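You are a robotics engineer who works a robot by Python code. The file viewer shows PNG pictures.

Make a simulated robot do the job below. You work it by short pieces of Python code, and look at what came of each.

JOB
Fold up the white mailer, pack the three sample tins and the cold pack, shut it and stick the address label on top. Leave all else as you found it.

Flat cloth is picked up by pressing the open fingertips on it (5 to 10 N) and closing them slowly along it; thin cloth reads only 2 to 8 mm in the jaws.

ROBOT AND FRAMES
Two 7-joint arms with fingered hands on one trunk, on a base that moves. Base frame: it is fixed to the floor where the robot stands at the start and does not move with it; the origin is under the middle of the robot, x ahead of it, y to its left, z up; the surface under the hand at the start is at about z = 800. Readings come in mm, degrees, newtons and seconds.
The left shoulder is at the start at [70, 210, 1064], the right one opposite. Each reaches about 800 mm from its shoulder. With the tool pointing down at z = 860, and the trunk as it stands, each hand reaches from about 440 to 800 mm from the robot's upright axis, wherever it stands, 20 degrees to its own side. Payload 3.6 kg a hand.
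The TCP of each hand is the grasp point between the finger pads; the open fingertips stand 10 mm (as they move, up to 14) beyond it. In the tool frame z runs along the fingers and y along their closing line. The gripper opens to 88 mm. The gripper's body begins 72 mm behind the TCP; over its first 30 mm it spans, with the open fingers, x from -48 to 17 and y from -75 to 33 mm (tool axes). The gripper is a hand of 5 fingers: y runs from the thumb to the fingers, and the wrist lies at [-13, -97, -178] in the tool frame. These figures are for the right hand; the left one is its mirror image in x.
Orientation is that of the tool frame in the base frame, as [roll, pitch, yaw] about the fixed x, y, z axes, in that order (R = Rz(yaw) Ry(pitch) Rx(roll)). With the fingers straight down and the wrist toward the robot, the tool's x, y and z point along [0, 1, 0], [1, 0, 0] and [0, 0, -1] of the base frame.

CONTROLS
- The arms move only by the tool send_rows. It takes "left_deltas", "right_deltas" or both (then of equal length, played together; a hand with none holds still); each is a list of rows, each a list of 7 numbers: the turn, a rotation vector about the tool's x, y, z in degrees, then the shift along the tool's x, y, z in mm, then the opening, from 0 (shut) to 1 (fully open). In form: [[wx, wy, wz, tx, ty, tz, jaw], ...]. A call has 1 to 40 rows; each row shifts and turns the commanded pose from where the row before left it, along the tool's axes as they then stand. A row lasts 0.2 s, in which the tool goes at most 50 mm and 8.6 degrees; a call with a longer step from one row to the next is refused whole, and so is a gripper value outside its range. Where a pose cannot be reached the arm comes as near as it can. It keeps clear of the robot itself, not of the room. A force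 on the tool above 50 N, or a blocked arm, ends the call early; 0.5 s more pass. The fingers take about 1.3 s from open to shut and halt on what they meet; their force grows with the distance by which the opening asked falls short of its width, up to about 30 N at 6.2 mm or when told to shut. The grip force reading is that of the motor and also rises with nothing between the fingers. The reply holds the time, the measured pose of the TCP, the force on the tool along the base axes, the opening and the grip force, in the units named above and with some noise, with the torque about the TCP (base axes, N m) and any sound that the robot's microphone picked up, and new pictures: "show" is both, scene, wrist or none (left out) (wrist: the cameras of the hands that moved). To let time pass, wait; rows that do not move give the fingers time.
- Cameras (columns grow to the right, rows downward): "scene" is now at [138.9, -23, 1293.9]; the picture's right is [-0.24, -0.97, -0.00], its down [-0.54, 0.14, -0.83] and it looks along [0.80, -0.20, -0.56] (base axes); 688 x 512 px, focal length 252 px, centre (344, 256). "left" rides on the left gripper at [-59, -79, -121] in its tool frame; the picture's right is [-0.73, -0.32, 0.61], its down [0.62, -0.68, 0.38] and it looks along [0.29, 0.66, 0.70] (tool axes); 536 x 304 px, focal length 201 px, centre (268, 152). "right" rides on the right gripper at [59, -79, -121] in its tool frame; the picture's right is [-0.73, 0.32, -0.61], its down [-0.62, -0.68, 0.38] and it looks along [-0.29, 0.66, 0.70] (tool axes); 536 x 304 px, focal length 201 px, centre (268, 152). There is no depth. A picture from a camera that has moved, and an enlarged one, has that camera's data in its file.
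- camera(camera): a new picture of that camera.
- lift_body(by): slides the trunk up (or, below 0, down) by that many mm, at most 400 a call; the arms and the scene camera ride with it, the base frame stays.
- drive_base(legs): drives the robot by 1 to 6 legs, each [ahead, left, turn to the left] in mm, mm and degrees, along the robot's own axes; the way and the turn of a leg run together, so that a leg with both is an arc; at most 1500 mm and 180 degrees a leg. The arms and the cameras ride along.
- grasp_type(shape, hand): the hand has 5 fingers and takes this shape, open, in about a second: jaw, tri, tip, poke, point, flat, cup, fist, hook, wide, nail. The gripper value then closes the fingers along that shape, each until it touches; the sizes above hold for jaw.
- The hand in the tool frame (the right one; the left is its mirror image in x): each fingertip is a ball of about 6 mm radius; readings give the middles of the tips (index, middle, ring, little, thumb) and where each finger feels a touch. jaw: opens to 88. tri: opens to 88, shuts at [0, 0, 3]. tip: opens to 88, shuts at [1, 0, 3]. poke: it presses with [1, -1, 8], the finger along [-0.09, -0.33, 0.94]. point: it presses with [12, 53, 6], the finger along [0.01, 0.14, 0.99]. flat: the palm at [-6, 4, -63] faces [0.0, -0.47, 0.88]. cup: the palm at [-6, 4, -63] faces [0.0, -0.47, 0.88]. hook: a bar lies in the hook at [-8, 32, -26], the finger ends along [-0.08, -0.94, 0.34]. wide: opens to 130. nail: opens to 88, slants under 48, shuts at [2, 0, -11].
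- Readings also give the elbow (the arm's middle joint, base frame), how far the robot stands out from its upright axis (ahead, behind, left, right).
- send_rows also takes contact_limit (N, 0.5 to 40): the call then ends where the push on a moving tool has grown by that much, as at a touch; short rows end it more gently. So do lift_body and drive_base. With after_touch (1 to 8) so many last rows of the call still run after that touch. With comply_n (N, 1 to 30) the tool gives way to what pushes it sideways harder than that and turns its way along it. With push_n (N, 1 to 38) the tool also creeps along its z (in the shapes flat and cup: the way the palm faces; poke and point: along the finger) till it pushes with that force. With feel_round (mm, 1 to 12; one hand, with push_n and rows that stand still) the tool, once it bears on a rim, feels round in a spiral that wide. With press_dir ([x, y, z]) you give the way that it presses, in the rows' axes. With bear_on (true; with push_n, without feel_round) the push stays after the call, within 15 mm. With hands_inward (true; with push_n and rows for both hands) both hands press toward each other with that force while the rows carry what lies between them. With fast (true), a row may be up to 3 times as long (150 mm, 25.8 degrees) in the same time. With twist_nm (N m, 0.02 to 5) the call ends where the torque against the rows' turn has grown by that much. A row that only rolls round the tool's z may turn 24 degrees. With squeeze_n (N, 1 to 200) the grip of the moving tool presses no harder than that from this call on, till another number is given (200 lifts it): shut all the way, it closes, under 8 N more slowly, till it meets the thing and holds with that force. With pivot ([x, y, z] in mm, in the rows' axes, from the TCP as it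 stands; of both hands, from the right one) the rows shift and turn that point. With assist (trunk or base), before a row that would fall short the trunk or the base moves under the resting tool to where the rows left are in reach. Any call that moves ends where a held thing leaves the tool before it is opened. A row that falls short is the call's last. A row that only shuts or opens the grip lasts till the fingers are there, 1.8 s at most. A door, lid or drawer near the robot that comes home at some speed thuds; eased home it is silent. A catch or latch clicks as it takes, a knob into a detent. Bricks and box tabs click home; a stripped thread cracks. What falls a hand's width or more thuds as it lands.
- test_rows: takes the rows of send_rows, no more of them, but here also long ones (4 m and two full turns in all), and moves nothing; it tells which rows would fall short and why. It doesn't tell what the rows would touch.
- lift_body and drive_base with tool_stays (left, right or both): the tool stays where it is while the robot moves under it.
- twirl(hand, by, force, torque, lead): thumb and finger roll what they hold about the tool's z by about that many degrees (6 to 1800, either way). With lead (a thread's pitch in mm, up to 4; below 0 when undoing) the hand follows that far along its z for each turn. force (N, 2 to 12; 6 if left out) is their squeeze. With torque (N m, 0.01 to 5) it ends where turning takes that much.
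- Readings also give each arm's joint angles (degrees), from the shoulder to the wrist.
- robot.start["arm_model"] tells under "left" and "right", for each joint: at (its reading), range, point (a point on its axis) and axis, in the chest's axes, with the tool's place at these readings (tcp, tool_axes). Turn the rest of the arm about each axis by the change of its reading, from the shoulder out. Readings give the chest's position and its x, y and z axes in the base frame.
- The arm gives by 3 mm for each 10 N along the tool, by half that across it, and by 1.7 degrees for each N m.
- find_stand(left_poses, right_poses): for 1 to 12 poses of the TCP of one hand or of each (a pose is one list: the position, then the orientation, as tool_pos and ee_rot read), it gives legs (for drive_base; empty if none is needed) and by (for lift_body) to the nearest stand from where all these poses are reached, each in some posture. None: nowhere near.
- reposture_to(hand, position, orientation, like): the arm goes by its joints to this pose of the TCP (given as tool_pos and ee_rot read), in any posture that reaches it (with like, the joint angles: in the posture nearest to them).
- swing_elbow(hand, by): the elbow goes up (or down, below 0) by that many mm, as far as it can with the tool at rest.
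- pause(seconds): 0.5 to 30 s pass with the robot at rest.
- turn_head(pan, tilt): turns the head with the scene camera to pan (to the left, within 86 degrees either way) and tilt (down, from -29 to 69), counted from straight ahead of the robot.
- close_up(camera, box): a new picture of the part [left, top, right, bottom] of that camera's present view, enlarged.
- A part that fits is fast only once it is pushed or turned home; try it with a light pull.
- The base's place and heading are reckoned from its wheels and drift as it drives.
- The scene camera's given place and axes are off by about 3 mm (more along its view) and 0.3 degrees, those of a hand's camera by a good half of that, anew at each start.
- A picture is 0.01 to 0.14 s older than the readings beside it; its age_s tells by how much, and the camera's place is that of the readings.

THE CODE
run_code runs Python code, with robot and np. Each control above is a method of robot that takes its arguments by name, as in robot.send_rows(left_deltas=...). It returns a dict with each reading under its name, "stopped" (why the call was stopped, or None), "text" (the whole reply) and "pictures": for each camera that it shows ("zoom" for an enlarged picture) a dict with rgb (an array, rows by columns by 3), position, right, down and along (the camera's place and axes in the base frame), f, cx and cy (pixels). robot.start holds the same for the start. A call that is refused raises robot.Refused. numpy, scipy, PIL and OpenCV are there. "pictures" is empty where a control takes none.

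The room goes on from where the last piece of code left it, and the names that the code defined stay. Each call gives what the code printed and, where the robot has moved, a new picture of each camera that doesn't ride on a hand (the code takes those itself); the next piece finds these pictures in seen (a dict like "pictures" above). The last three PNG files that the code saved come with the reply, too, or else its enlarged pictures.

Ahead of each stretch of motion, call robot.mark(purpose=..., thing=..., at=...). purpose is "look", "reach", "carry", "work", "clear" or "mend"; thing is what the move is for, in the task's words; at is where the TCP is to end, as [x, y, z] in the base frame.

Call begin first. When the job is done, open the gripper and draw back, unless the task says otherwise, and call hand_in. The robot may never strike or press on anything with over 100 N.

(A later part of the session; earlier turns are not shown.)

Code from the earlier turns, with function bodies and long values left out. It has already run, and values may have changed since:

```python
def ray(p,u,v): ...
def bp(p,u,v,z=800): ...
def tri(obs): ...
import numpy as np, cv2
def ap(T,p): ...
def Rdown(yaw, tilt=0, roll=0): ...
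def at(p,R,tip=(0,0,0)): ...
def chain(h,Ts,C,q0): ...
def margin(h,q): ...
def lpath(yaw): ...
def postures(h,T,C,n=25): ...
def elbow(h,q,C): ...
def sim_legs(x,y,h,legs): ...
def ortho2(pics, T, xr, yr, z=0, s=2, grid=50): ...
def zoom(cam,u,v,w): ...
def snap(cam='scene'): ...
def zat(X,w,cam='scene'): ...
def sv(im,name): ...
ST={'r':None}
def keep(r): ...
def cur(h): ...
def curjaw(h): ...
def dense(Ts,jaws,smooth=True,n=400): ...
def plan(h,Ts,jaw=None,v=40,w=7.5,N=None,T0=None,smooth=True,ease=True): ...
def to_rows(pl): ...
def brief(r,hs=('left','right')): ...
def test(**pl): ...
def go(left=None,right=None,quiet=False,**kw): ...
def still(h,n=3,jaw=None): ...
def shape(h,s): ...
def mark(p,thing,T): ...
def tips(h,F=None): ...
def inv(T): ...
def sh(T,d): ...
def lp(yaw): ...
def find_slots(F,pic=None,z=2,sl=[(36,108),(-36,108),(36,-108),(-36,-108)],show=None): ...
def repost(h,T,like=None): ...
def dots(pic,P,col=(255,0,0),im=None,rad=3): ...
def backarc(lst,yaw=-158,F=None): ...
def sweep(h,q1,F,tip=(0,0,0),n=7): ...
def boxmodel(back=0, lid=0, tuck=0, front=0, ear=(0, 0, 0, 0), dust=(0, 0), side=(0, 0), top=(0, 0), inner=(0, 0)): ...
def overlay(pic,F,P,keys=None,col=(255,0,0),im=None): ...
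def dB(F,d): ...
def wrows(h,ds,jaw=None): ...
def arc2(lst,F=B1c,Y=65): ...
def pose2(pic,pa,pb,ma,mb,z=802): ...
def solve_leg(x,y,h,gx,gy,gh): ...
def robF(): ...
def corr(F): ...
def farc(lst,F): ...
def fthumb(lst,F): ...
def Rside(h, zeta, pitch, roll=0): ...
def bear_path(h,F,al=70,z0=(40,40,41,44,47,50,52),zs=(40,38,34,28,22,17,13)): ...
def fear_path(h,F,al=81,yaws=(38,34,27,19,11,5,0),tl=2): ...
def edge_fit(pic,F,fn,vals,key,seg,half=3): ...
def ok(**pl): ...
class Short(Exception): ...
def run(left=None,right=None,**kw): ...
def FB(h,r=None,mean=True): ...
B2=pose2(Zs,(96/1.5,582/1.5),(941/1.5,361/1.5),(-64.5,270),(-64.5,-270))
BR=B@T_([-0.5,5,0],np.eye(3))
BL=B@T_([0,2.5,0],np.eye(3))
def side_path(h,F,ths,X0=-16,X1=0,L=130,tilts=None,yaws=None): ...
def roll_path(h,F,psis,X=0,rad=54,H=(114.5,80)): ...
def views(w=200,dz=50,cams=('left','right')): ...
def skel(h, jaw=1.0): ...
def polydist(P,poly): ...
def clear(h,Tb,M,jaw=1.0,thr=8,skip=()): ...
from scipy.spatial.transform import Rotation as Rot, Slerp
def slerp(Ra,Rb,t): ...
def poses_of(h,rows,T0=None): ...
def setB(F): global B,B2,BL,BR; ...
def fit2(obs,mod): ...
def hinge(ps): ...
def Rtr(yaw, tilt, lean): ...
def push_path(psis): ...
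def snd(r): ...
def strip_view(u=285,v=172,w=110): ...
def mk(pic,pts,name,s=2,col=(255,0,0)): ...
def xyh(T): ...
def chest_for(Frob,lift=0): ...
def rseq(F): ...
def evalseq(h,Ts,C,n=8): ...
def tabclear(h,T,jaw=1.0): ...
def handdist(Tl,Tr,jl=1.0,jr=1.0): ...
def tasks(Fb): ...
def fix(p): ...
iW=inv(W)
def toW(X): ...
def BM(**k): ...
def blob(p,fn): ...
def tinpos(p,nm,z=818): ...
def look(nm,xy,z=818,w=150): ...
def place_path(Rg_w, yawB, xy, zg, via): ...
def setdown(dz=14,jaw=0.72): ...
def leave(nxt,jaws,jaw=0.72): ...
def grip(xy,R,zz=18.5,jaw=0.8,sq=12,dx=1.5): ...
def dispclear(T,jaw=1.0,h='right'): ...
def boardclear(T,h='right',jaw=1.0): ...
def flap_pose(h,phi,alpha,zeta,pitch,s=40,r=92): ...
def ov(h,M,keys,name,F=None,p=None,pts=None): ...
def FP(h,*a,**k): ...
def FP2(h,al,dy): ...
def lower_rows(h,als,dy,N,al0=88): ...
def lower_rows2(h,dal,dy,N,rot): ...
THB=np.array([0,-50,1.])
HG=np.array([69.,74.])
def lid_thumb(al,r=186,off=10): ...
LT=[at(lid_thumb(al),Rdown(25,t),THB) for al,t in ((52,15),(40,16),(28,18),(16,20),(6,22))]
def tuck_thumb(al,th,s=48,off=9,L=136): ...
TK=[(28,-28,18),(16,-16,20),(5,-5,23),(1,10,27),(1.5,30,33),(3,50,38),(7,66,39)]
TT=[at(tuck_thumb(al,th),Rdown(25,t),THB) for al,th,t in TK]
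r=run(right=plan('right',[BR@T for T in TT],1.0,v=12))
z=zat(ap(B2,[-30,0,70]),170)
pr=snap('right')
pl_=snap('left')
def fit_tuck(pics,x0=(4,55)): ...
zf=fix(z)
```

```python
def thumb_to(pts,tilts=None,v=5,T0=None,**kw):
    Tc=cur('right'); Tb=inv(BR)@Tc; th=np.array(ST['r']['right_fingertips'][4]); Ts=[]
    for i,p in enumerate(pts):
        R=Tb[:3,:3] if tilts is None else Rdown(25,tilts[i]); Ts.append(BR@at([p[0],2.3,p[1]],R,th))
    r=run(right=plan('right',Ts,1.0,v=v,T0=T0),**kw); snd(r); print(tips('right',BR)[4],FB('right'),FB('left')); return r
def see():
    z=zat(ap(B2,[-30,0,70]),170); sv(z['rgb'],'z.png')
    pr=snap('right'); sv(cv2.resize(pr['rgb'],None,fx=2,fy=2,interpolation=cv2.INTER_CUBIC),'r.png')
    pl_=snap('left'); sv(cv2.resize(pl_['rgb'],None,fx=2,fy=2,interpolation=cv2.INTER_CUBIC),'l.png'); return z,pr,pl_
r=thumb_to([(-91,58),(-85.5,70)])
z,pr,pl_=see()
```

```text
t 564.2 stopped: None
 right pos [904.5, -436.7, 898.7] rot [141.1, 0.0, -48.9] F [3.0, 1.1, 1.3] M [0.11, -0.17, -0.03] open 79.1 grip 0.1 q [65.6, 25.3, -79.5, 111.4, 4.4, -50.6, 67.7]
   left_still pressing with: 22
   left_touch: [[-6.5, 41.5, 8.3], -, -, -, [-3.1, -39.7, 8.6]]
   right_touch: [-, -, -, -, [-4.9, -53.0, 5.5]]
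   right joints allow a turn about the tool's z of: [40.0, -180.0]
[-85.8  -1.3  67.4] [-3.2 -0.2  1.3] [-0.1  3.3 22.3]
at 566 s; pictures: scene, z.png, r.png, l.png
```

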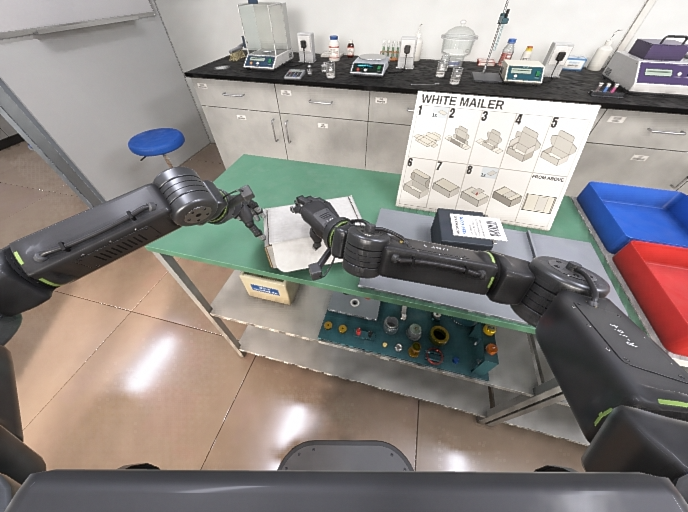

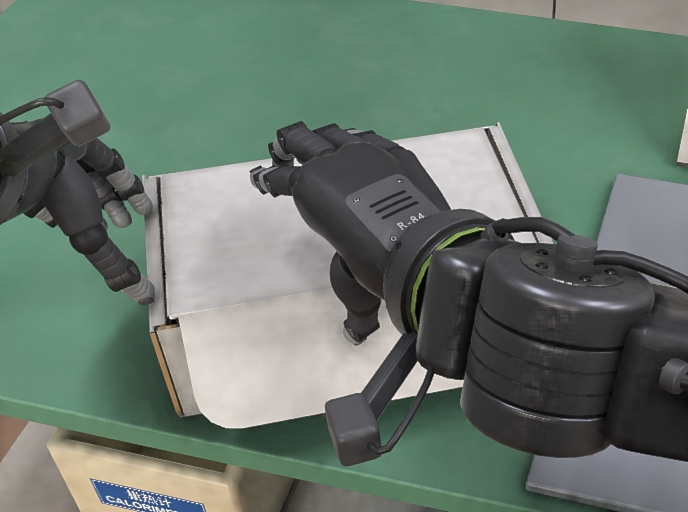

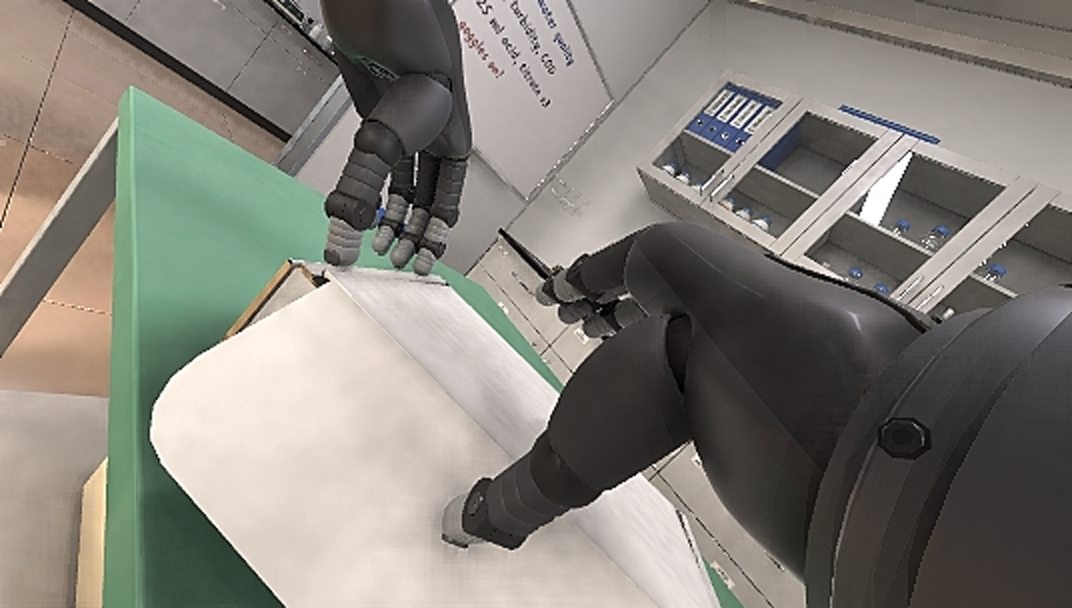

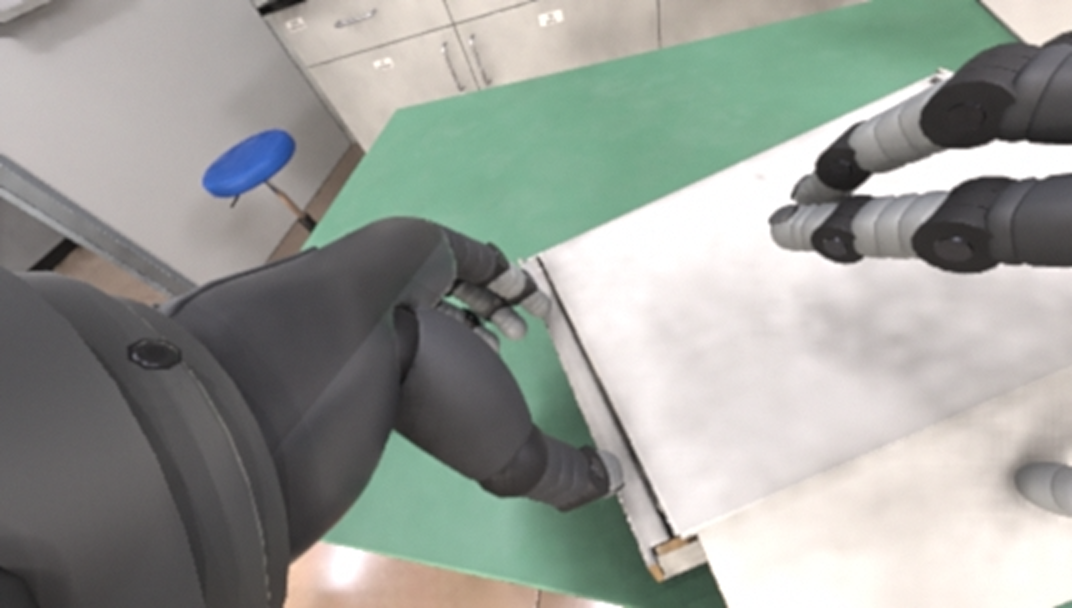

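```python
th=np.array([0,-50,1.])
Ts=[BR@at(p,Rdown(25,t),th) for p,t in (([-112,8,80],41),([-146,25,62],45),([-152,35,36],47))]
mark('mend','tuck flap of the mailer',Ts[-1])
r=run(right=plan('right',Ts,1.0,v=22)); snd(r)
z,pr,pl_=see()
print(tips('right',BR)[[0,4]],FB('left'))
```

```text
t 568.4 stopped: None
 right pos [976.9, -451.7, 873.3] rot [133.0, 0.2, -48.4] F [0.2, 0.0, -0.2] M [0.0, 0.0, 0.0] open 87.5 grip 0.0 q [52.9, 24.0, -82.5, 120.5, -19.9, -56.3, 74.6]
   left_still pressing with: 22
   left_touch: [[-5.3, 40.9, 8.9], -, -, -, [-3.4, -42.2, 9.0]]
   right joints allow a turn about the tool's z of: [50.0, -170.0]
[[ -88.1   68.9  106.3]
 [-147.8   35.3   36.3]] [-1.2  2.6 23.4]
at 568 s; pictures: scene, z.png, r.png, l.png
```

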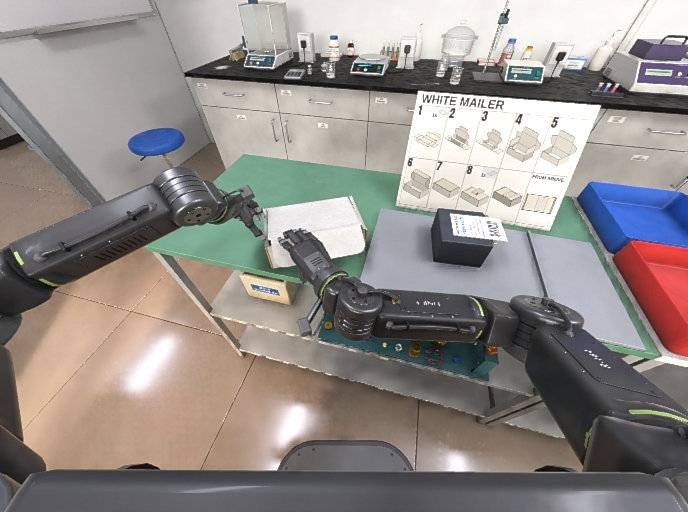

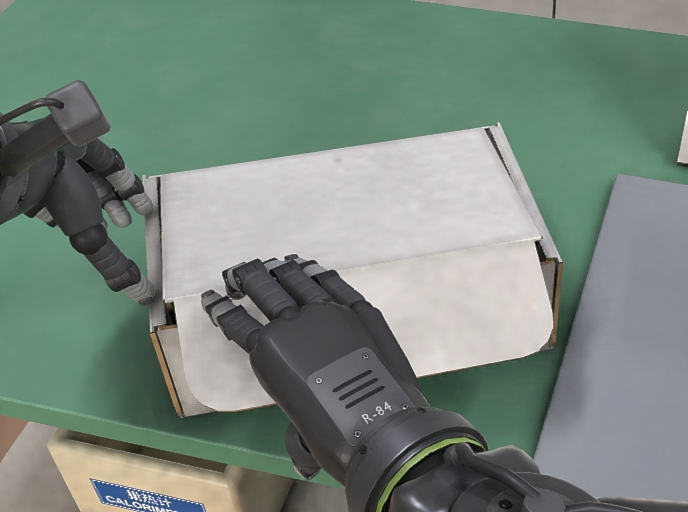

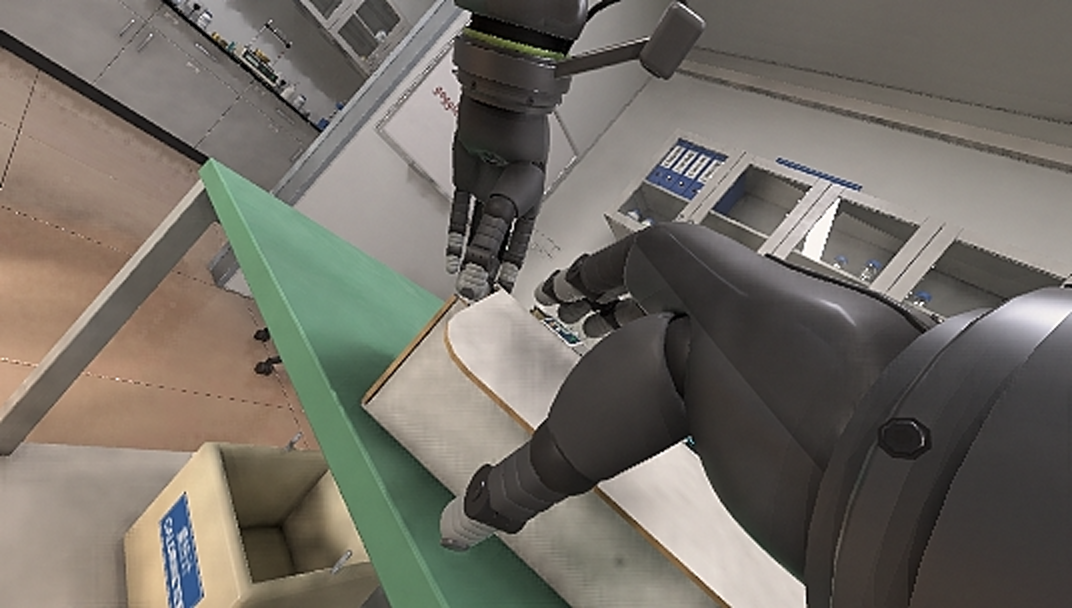

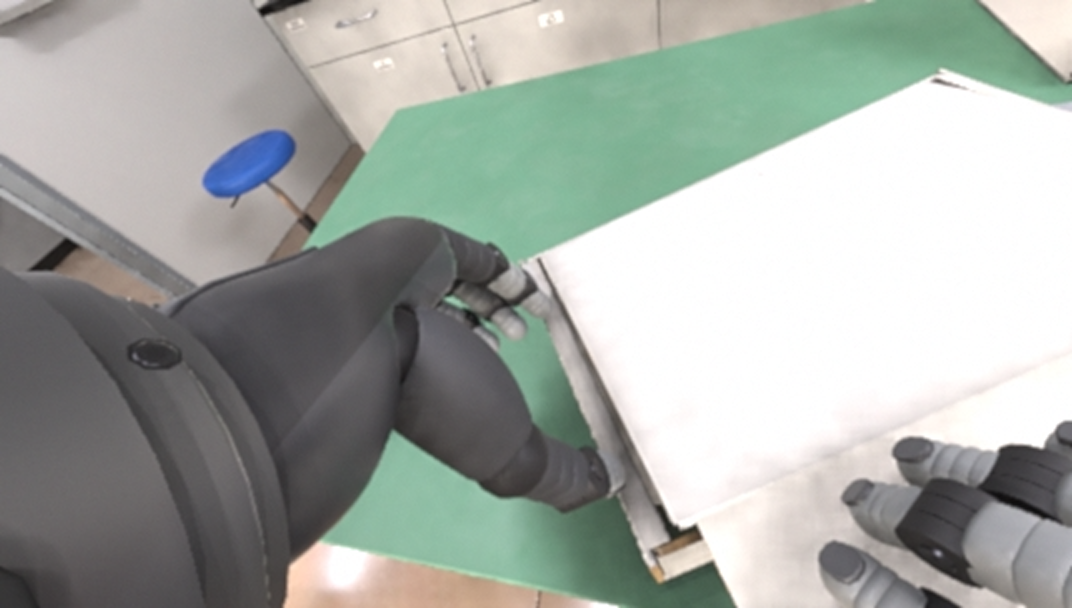

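```python
import inspect
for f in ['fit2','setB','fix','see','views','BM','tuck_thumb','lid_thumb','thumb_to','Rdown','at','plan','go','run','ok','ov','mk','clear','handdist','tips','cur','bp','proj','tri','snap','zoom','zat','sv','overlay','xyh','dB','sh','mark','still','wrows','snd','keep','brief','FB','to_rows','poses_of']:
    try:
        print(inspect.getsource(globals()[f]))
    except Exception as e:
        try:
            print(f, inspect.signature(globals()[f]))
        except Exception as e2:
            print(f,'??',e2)
```

```text
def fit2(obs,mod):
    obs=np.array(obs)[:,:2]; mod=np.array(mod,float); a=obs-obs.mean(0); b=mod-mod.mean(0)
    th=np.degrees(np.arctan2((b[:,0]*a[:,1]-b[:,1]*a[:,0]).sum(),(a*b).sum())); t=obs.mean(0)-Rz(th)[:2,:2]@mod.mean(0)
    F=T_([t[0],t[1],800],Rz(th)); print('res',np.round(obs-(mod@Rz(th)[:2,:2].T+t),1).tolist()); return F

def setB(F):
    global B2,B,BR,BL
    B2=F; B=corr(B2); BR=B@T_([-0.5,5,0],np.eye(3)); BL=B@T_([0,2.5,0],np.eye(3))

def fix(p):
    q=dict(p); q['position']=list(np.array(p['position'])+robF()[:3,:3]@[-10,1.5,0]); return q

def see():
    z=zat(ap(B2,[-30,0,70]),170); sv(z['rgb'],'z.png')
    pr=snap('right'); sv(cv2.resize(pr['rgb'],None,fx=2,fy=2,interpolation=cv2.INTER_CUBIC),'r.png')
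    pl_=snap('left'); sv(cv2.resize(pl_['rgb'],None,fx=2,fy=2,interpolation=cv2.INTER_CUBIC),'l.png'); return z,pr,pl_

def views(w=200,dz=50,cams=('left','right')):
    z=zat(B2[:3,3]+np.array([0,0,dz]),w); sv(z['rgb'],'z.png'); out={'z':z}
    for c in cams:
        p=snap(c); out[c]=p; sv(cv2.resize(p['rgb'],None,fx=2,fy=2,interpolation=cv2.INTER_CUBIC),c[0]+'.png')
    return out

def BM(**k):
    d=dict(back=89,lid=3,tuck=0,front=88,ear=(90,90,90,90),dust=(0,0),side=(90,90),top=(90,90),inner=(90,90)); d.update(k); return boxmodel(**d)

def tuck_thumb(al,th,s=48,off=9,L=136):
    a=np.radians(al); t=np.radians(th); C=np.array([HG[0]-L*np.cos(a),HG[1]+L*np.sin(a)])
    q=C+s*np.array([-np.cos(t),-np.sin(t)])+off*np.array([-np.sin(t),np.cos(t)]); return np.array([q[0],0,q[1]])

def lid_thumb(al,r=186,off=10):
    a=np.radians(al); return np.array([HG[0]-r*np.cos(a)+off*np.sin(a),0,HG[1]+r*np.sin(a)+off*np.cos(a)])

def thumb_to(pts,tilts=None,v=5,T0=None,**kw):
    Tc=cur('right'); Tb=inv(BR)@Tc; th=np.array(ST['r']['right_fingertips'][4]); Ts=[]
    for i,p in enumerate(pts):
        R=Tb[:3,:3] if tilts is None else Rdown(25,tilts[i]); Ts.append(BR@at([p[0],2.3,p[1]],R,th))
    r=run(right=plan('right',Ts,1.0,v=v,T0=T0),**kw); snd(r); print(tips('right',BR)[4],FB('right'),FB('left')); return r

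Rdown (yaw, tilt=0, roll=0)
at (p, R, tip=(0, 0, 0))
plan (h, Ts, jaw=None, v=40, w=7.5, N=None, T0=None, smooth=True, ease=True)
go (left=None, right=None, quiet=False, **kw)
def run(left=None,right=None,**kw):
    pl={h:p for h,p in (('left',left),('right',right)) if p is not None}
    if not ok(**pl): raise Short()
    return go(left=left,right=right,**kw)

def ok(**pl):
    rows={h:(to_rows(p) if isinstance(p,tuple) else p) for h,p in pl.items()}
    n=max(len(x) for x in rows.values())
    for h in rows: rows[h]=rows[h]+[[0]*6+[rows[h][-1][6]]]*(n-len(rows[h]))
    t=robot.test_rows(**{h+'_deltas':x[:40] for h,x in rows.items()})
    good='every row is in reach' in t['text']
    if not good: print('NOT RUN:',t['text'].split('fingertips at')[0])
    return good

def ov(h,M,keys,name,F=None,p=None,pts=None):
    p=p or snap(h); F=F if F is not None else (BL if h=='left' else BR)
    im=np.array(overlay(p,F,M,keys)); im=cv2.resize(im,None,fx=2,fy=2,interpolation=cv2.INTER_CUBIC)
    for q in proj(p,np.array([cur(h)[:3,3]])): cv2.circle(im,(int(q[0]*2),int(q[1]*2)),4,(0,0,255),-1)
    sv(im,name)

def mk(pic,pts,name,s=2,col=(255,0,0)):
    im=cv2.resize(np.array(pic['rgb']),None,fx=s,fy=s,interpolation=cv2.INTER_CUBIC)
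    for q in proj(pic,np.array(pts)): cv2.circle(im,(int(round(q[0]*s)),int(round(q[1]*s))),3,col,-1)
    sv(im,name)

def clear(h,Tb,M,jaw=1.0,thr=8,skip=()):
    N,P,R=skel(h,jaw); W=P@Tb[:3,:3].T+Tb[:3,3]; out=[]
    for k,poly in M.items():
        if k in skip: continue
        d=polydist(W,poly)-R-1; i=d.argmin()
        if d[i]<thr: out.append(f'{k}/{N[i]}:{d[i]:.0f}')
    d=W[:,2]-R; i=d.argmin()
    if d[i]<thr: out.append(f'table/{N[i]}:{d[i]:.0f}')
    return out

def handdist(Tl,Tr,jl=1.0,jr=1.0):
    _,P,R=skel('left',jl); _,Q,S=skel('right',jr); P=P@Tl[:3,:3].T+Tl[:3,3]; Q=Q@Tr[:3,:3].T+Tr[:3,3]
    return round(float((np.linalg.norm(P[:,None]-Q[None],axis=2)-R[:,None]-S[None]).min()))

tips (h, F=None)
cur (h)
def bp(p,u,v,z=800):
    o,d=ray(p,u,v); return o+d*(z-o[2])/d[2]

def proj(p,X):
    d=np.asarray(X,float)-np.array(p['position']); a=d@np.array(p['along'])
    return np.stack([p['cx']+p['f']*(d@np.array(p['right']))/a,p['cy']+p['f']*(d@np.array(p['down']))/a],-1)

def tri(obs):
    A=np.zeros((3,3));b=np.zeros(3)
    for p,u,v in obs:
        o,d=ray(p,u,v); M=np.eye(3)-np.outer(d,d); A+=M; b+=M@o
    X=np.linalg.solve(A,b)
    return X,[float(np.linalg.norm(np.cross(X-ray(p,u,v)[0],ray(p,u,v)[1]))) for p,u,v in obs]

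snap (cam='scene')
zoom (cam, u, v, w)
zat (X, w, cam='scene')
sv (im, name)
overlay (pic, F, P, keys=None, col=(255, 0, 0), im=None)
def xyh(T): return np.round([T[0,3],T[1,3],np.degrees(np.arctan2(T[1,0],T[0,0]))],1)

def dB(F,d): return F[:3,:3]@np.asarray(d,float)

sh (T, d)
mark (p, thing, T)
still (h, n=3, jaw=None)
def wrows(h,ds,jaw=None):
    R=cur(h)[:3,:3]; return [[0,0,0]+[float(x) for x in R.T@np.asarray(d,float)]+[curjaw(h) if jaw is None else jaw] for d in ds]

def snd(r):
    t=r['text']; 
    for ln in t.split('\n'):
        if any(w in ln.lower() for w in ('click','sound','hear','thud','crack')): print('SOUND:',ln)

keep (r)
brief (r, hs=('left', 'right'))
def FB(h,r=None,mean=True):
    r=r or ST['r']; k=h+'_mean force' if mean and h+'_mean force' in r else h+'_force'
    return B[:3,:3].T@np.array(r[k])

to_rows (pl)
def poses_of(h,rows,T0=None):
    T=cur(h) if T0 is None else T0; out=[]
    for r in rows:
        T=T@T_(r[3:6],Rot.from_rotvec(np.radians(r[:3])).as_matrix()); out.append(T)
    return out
at 568 s; pictures: none, as the robot has not moved
```

```python
z,pr,pl_=see()
print(tips('right',BR)); print(tips('left',BL)); print(FB('right'),FB('left'))
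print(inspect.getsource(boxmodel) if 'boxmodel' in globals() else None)
```

```text
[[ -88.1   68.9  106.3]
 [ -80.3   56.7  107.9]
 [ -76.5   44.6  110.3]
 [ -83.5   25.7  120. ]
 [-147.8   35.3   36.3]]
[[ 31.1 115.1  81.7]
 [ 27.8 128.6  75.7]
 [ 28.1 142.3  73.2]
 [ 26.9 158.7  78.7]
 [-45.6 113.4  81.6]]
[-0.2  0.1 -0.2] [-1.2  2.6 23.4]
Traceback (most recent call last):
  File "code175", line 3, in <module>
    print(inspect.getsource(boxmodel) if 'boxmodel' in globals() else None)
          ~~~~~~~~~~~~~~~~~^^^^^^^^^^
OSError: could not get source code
at 568 s; pictures: z.png, r.png, l.png
```

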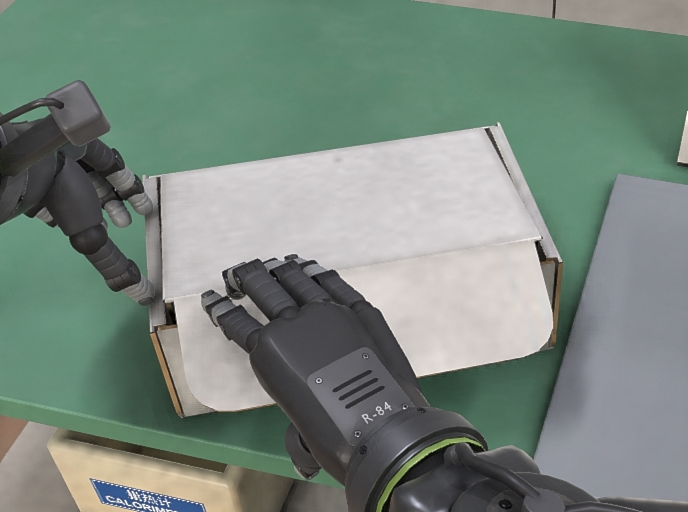

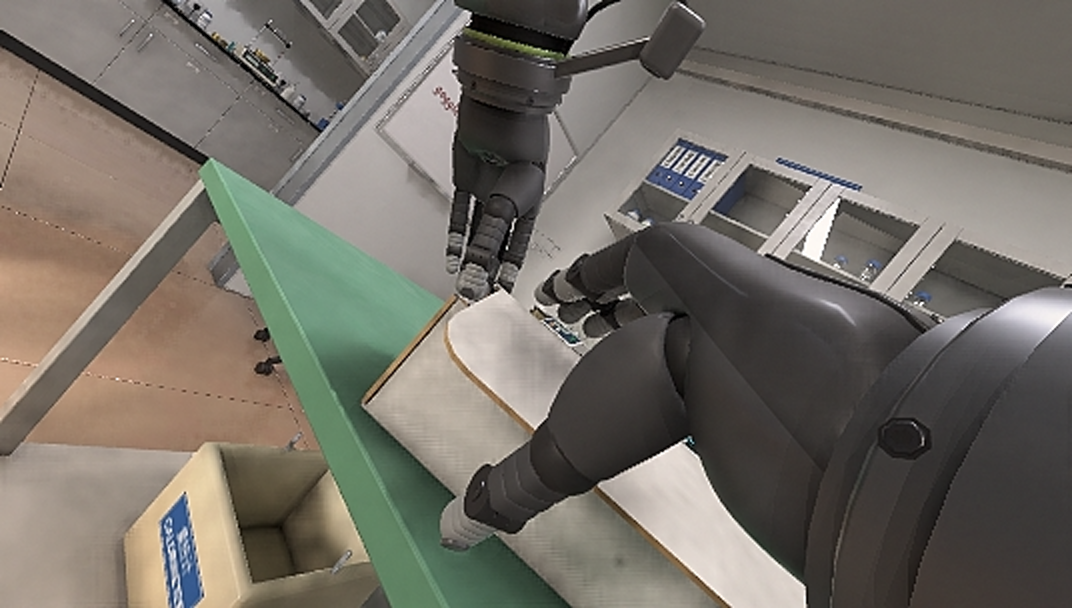

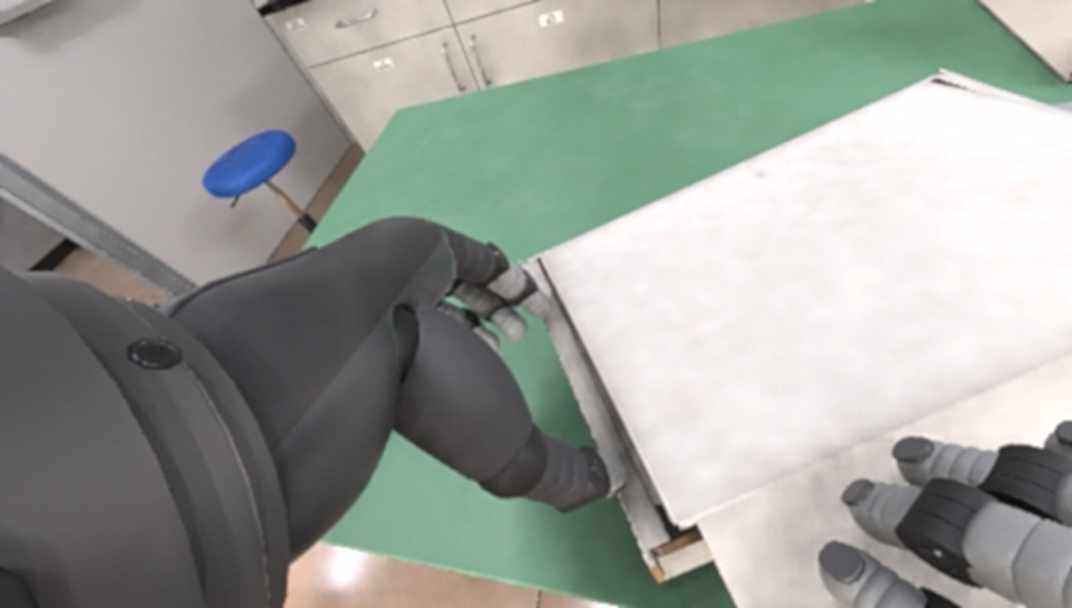

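```python
iB2=inv(B2)
pts={'FLb':(180,417,800),'FRb':(556,346,800),'FLt':(151,333,876),'FRt':(562,261,876),'RLt':(143,176,876),'RRt':(498,124,876)}
for k,(u,v,zz) in pts.items(): print(k,np.round(ap(iB2,bp(z,u,v,zz)),1))
M=BM(lid=82,tuck=33,dust=(90,90))
for k in M: print(k,np.round(M[k]).tolist() if len(M[k])<7 else (len(M[k]),np.round(M[k].min(0)),np.round(M[k].max(0))))
sv(cv2.resize(z['rgb'],None,fx=2,fy=2,interpolation=cv2.INTER_CUBIC),'z2.png')
```

```text
FLb [-72.3 110.9   0. ]
FRb [ -62.9 -125.     0. ]
FLt [-75.6 110.6  76. ]
FRt [ -66.2 -122.7   76. ]
RLt [ 66. 115.  76.]
RRt [  74.1 -117.4   76. ]
base [[70.0, 117.0, 2.0], [70.0, -117.0, 2.0], [-70.0, -117.0, 2.0], [-70.0, 117.0, 2.0]]
back [[70.0, 115.0, 2.0], [71.0, 115.0, 75.0], [71.0, -115.0, 75.0], [70.0, -115.0, 2.0]]
front [[-70.0, -114.0, 2.0], [-73.0, -114.0, 73.0], [-73.0, 114.0, 73.0], [-70.0, 114.0, 2.0]]
ebl [[70.0, 114.0, 4.0], [71.0, 114.0, 73.0], [30.0, 114.0, 71.0], [6.0, 114.0, 59.0], [5.0, 114.0, 9.0], [9.0, 114.0, 6.0]]
ebr [[70.0, -114.0, 4.0], [71.0, -114.0, 73.0], [30.0, -114.0, 71.0], [6.0, -114.0, 59.0], [5.0, -114.0, 9.0], [9.0, -114.0, 6.0]]
efl [[-70.0, 114.0, 4.0], [-72.0, 114.0, 73.0], [-31.0, 114.0, 72.0], [-7.0, 114.0, 60.0], [-5.0, 114.0, 10.0], [-9.0, 114.0, 7.0]]
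efr [[-70.0, -114.0, 4.0], [-72.0, -114.0, 73.0], [-31.0, -114.0, 72.0], [-7.0, -114.0, 60.0], [-5.0, -114.0, 10.0], [-9.0, -114.0, 7.0]]
lid [[71.0, 106.0, 75.0], [-64.0, 106.0, 96.0], [-64.0, -106.0, 96.0], [71.0, -106.0, 75.0]]
tuck (8, array([-125., -101.,   69.]), array([-64., 101.,  96.]))
dl (7, array([-57., 106.,  21.]), array([ 68., 107.,  95.]))
sl [[-72.0, 118.0, 2.0], [-72.0, 118.0, 76.0], [72.0, 118.0, 76.0], [72.0, 117.0, 2.0]]
il [[-66.0, 111.0, 76.0], [-64.0, 111.0, 4.0], [64.0, 111.0, 4.0], [66.0, 111.0, 76.0]]
dr (7, array([ -57., -107.,   21.]), array([  68., -106.,   95.]))
sr [[72.0, -117.0, 2.0], [72.0, -118.0, 76.0], [-72.0, -118.0, 76.0], [-72.0, -118.0, 2.0]]
ir [[66.0, -111.0, 76.0], [64.0, -111.0, 4.0], [-64.0, -111.0, 4.0], [-66.0, -111.0, 76.0]]
at 568 s; pictures: z2.png
```

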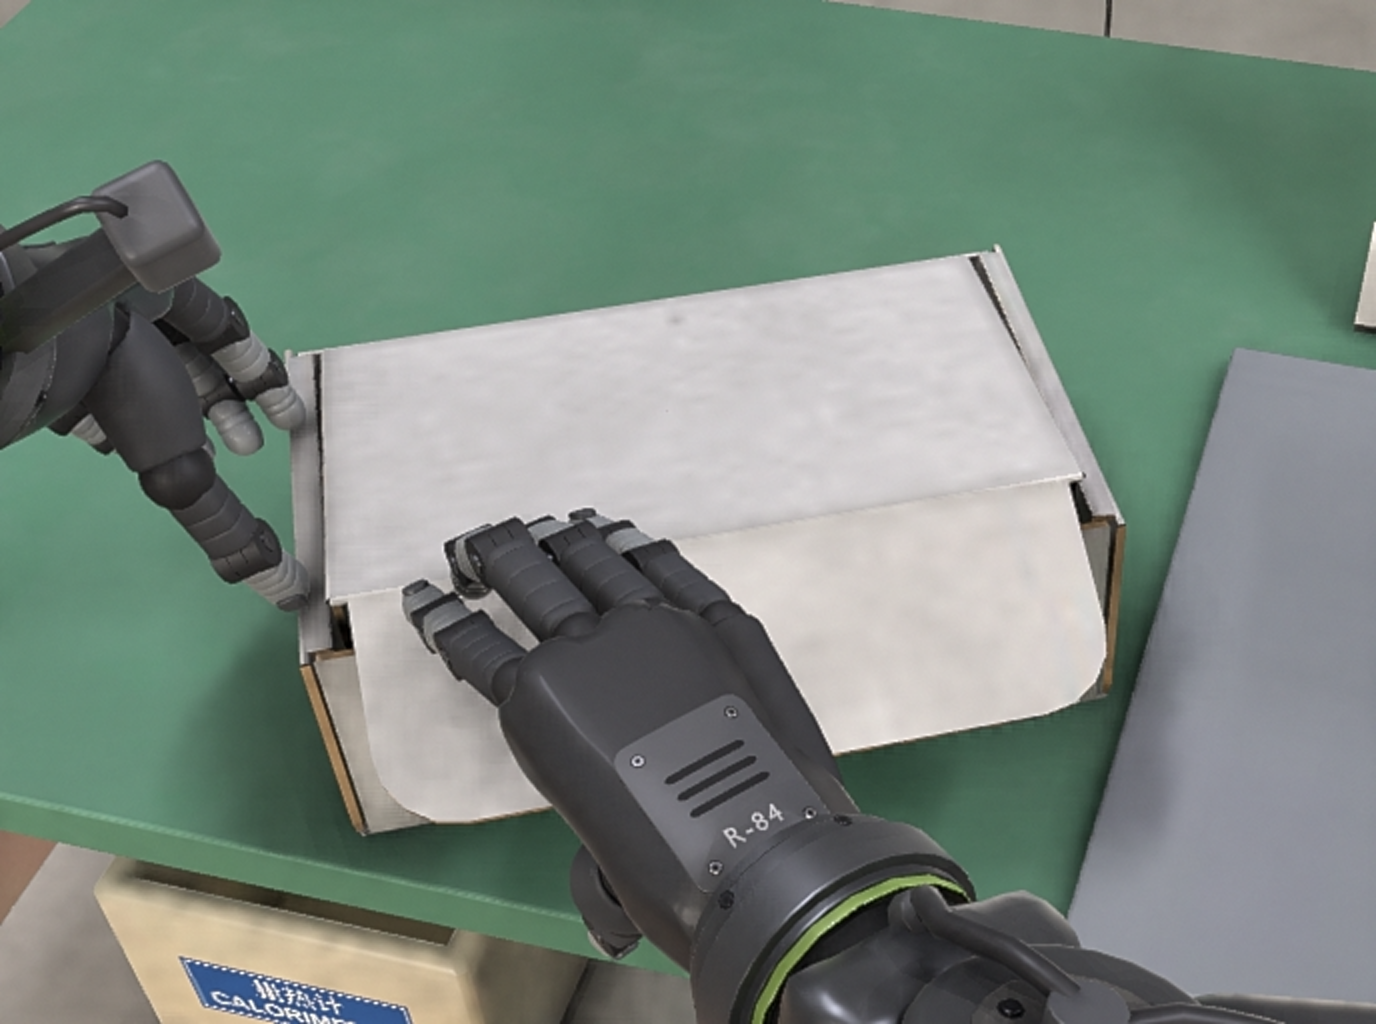

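```python
obs=[bp(z,*pts[k]) for k in ['FLb','FRb','FLt','FRt','RLt','RRt']]
mod=[(-71,117.5),(-71,-117.5),(-72,117.5),(-72,-117.5),(71,117),(71,-117)]
Fn=fit2(obs,mod); print(xyh(inv(B2)@Fn), xyh(iW@Fn))
B2old=B2.copy(); BRold=BR.copy(); BLold=BL.copy()
setB(Fn)
print(tips('right',BR)); print(tips('left',BL))
za=robot.close_up(camera='right',box=[160,120,340,222])['pictures']['zoom']; sv(cv2.resize(za['rgb'],None,fx=2,fy=2,interpolation=cv2.INTER_CUBIC),'a.png')
zb=robot.close_up(camera='left',box=[260,200,440,302])['pictures']['zoom']; sv(cv2.resize(zb['rgb'],None,fx=2,fy=2,interpolation=cv2.INTER_CUBIC),'b.png')
zc=zat(ap(B2,[-80,100,60]),50); sv(cv2.resize(zc['rgb'],None,fx=1.5,fy=1.5,interpolation=cv2.INTER_CUBIC),'c.png')
print(za['rgb'].shape,zb['rgb'].shape,zc['rgb'].shape)
```

```text
res [[-1.9, -0.6], [-2.6, 0.3], [0.3, 0.2], [0.3, -1.3], [1.3, 1.2], [2.6, 0.1]]
[ 1.2 -3.9  2.2] [ 138.9 -425.5   28.4]
[[ -86.2   76.1  106.3]
 [ -78.9   63.7  107.9]
 [ -75.5   51.4  110.3]
 [ -83.3   32.7  120. ]
 [-147.2   44.8   36.3]]
[[ 34.6 117.7  81.7]
 [ 31.7 131.3  75.7]
 [ 32.6 145.   73.2]
 [ 32.  161.4  78.7]
 [-42.1 119.   81.6]]
(304, 536, 3) (304, 536, 3) (512, 688, 3)
at 568 s; pictures: a.png, b.png, c.png
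```

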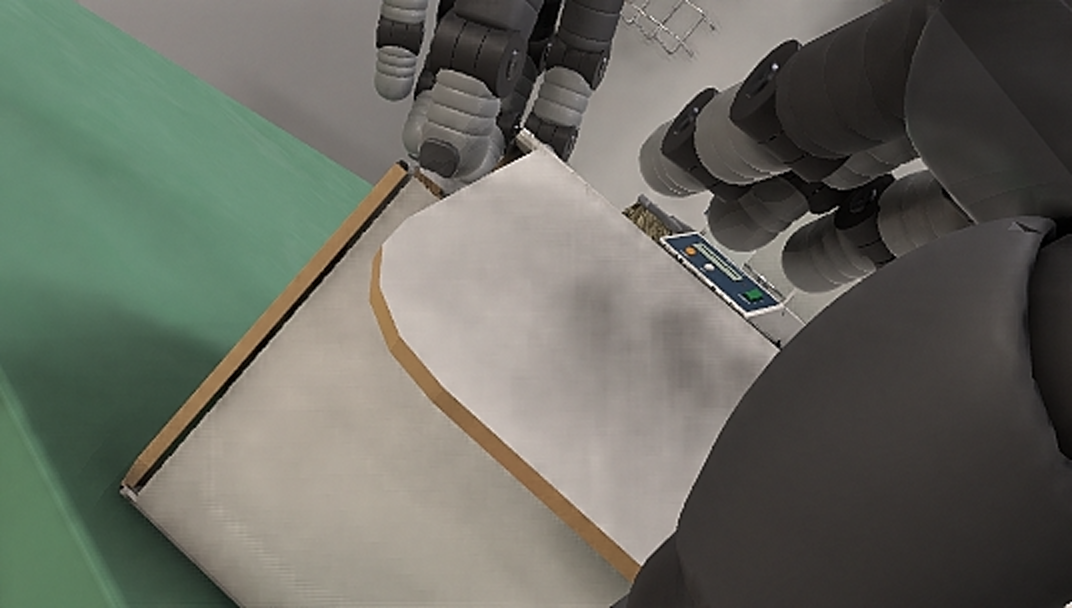

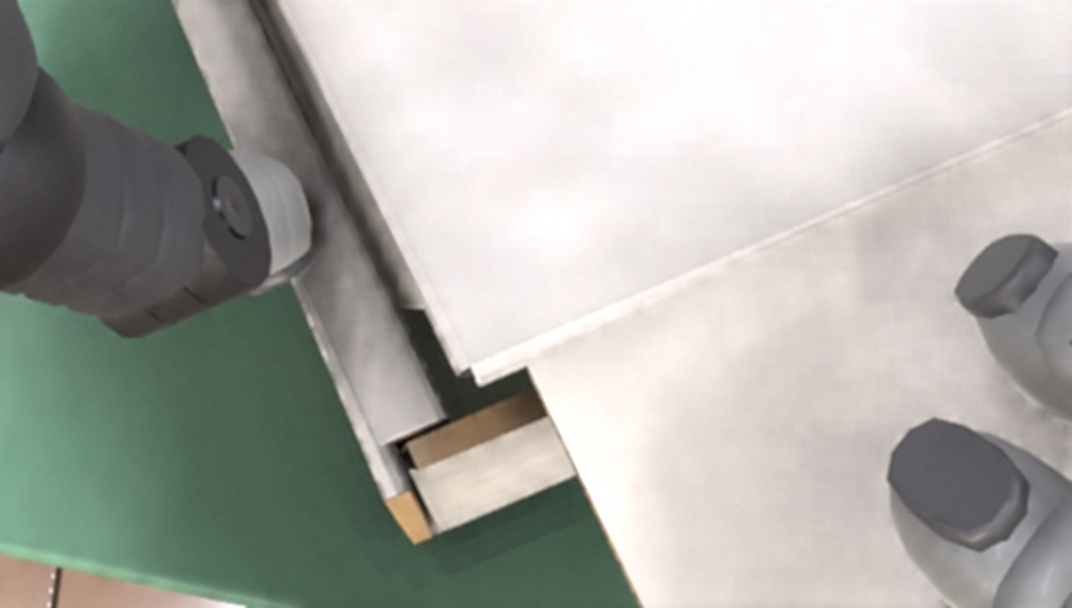

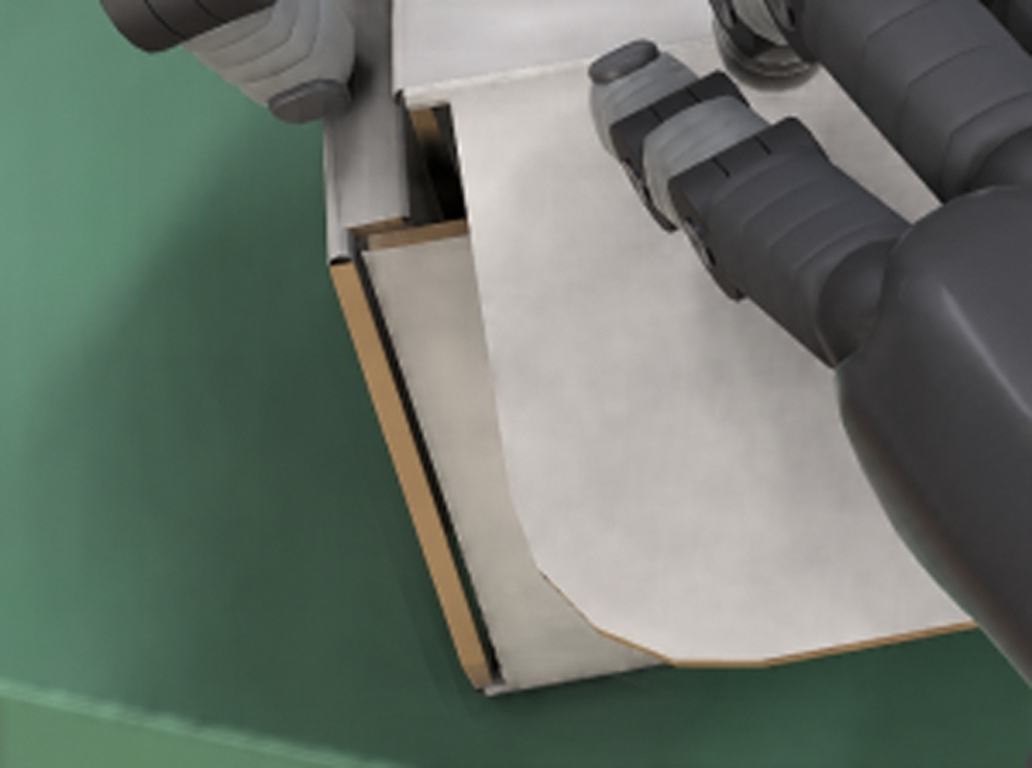

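```python
iBR=inv(BR)
def t3(name,a=None,b=None,c=None):
    o=[]
    if a: o.append((za,a[0]/2,a[1]/2))
    if b: o.append((zb,b[0]/2,b[1]/2))
    if c: o.append((fix(zc),c[0]/1.5,c[1]/1.5))
    X,e=tri(o); print(name,np.round(ap(iBR,X),1),np.round(e,1))
    if a and b and c:
        X,e=tri(o[:2]); print('   hands only',np.round(ap(iBR,X),1),np.round(e,1))
    return ap(iBR,X)
t3('root',(537,150),(528,368),(452,102))
t3('sidetop',(403,162),(400,495),(340,262))
t3('sidebot',(125,483),(423,541),(478,688))
t3('tip',(440,387),None,(765,660))
t3('tipc2',(399,338),None,(676,661))
t3('tipc3',(381,290),None,(600,629))
t3('fronttop',(413,176),(412,470),(365,252))
t3('frontinner',None,(403,443),(368,236))
# plane intersections from right camera
def onY(p,u,v,Y):
    o,d=ray(p,u,v); o=ap(iBR,o); d=iBR[:3,:3]@d; return np.round(o+d*(Y-o[1])/d[1],1)
print('tip at Y=71',onY(za,220,193.5,71),' root at 101',onY(za,268.5,75,101),'side top',onY(za,201.5,81,116),'side bot',onY(za,62.5,241.5,116))
```

```text
root [-66.2  97.7  91.5] [1.1 0.6 1.4]
   hands only [-65.8  98.3  92.1] [0.4 0.4]
sidetop [-69.7 113.   74.9] [1.4 0.8 1.4]
   hands only [-69.2 113.6  75.5] [0.8 0.8]
sidebot [-69.1 113.6   2.3] [1.2 0.4 1.2]
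   hands only [-68.9 114.2   2.6] [0.6 0.6]
tip [-128.3   75.4   64.7] [1.1 1.1]
tipc2 [-126.8   83.7   65.4] [0.7 0.7]
tipc3 [-122.4   90.4   67.4] [0.5 0.5]
fronttop [-68.1 110.7  74.1] [1.3 0.7 1.5]
   hands only [-67.6 111.4  74.7] [0.6 0.6]
frontinner [-64.8 109.9  72. ] [0.6 0.6]
tip at Y=71 [-170.    71.    74.2]  root at 101 [-54.6 101.   91.7] side top [-63.8 116.   74.9] side bot [-64.7 116.    0.5]
at 568 s; pictures: none, as the robot has not moved
```

```python
X,e=tri([(pl_,540/2,257/2),(fix(z),324/2,353/2)]); print('rear-left lid corner',np.round(ap(iBR,X),1),e)
X,e=tri([(pl_,938/2,76/2),(fix(z),972/2,257/2)]); print('rear-right lid corner',np.round(ap(iBR,X),1),e)
N,P,R=skel('right',1.0)
for n,p,r in zip(N,P,R):
    if 'th' in n.lower(): print(n,np.round(p),r)
print(sorted(set(N)))
print(ST['r']['right_fingertips'])
def side(frames,name,sc=2.2,x0=-330,z1=330,W_=1100,H_=760):
    im=np.full((H_,W_,3),255,np.uint8)
    f=lambda x,zz:(int((x-x0)*sc),int((z1-zz)*sc))
    cv2.line(im,f(-330,0),f(170,0),(0,120,0),1)
    cv2.polylines(im,[np.array([f(-66.5,74),f(-66.5,1),f(71,1),f(71,75)])],False,(0,0,0),4)
    cols=[(255,0,0),(0,0,255),(0,150,0),(200,0,200),(200,120,0),(0,170,170),(90,90,90)]
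    for i,(Tb,jaw,al,ph) in enumerate(frames):
        c=cols[i%7]
        if Tb is not None:
            N,P,R=skel('right',jaw); Wp=P@Tb[:3,:3].T+Tb[:3,3]
            for p,r in zip(Wp,R): cv2.circle(im,f(p[0],p[2]),int(r*sc),c,1)
        a=np.radians(al); t=np.radians(ph-al); C=np.array([71-137*np.cos(a),75+137*np.sin(a)]); E=C+66.5*np.array([-np.cos(t),-np.sin(t)])
        cv2.polylines(im,[np.array([f(71,75),f(*C),f(*E)])],False,c,3)
    sv(im,name)
side([(iBR@cur('right'),1.0,6.5,30)],'s.png')
```

```text
rear-left lid corner [ 78.3 102.   66.3] [1.3224324925424655, 1.3224324925424207]
rear-right lid corner [  67.2 -112.5   76. ] [0.694879444614047, 0.6948794446139717]
th [  0. -50.   1.] 6.5
th [  0. -49.  -8.] 7.375
th [  0. -48. -18.] 8.25
th [  0. -47. -27.] 9.125
th [  0. -46. -36.] 10.0
th [  0. -46. -36.] 10.0
th [  0. -42. -46.] 11.5
th [  1. -39. -56.] 13.0
th [  2. -35. -65.] 14.5
th [  2. -32. -75.] 16.0
['cam', 'ix', 'lt', 'md', 'palm', 'rg', 'th', 'wrist']
[[4.8, 47.6, 2.6], [-9.5, 50.0, 3.0], [-22.1, 50.6, 0.1], [-36.3, 47.8, -17.0], [0.0, -50.2, 0.4]]
at 568 s; pictures: s.png
```

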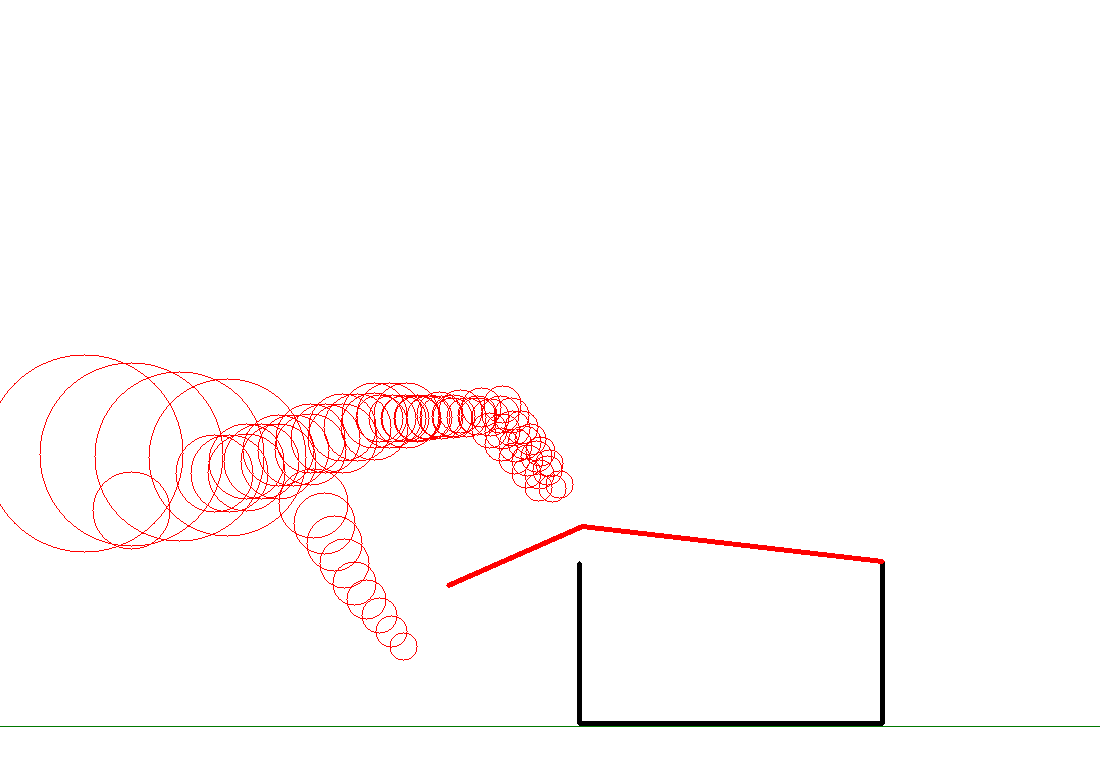

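```python
N0,P0,R0=skel('right',1.0); N0=np.array(N0)
for nm in ['ix','md','palm']:
    print(nm,np.round(P0[N0==nm]).astype(int).tolist(),np.round(R0[N0==nm],1).tolist())
def skelw(op):
    # op: half-distance between tip centres (50 = jaw open, 71 = wide open)
    if op<=50: 
        N,P,R=skel('right',(op-6.5)/43.5); return np.array(N),P,R
    P=P0.copy(); f=(op-50)/21
    for nm,piv,ang in (('th',np.array([2,-30,-76.]),18*f),('ix',None,-19*f),('md',None,-19*f),('rg',None,-19*f),('lt',None,-19*f)):
        m=N0==nm; pv=piv if piv is not None else P0[m][-1]
        P[m]=(P0[m]-pv)@Rot.from_euler('x',ang,degrees=True).as_matrix().T+pv
    return N0,P,R0
N,P,R=skelw(71)
for nm in ['th','ix','md','rg']: print(nm,np.round(P[N==nm][0],1))
```

```text
ix [[5, 50, 2], [5, 51, -7], [5, 51, -16], [5, 52, -24], [5, 52, -33], [5, 53, -42], [5, 53, -42], [6, 45, -50], [6, 36, -59], [7, 28, -68], [8, 20, -76]] [6.5, 7.0, 7.5, 8.0, 8.5, 9.0, 9.0, 9.5, 10.0, 10.5, 11.0]
md [[-9, 50, 3], [-9, 51, -6], [-9, 51, -15], [-9, 52, -24], [-9, 52, -33], [-9, 53, -42], [-9, 53, -42], [-9, 45, -50], [-9, 36, -59], [-8, 28, -67], [-8, 20, -76]] [6.5, 7.0, 7.5, 8.0, 8.5, 9.0, 9.0, 9.5, 10.0, 10.5, 11.0]
palm [[-34, 18, -80], [-34, 3, -88], [-34, -11, -96], [-34, -26, -104], [-34, -40, -112], [-34, -55, -120], [-15, 18, -80], [-15, 3, -88], [-15, -11, -96], [-15, -26, -104], [-15, -40, -112], [-15, -55, -120], [3, 18, -80], [3, 3, -88], [3, -11, -96], [3, -26, -104], [3, -40, -112], [3, -55, -120]] [15.0, 15.6, 16.2, 16.8, 17.4, 18.0, 15.0, 15.6, 16.2, 16.8, 17.4, 18.0, 15.0, 15.6, 16.2, 16.8, 17.4, 18.0]
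th [  0.  -72.8  -8.9]
ix [  5.   73.8 -12. ]
md [ -9.   74.1 -11.1]
rg [-23.   73.1 -13.9]
at 568 s; pictures: none, as the robot has not moved
```

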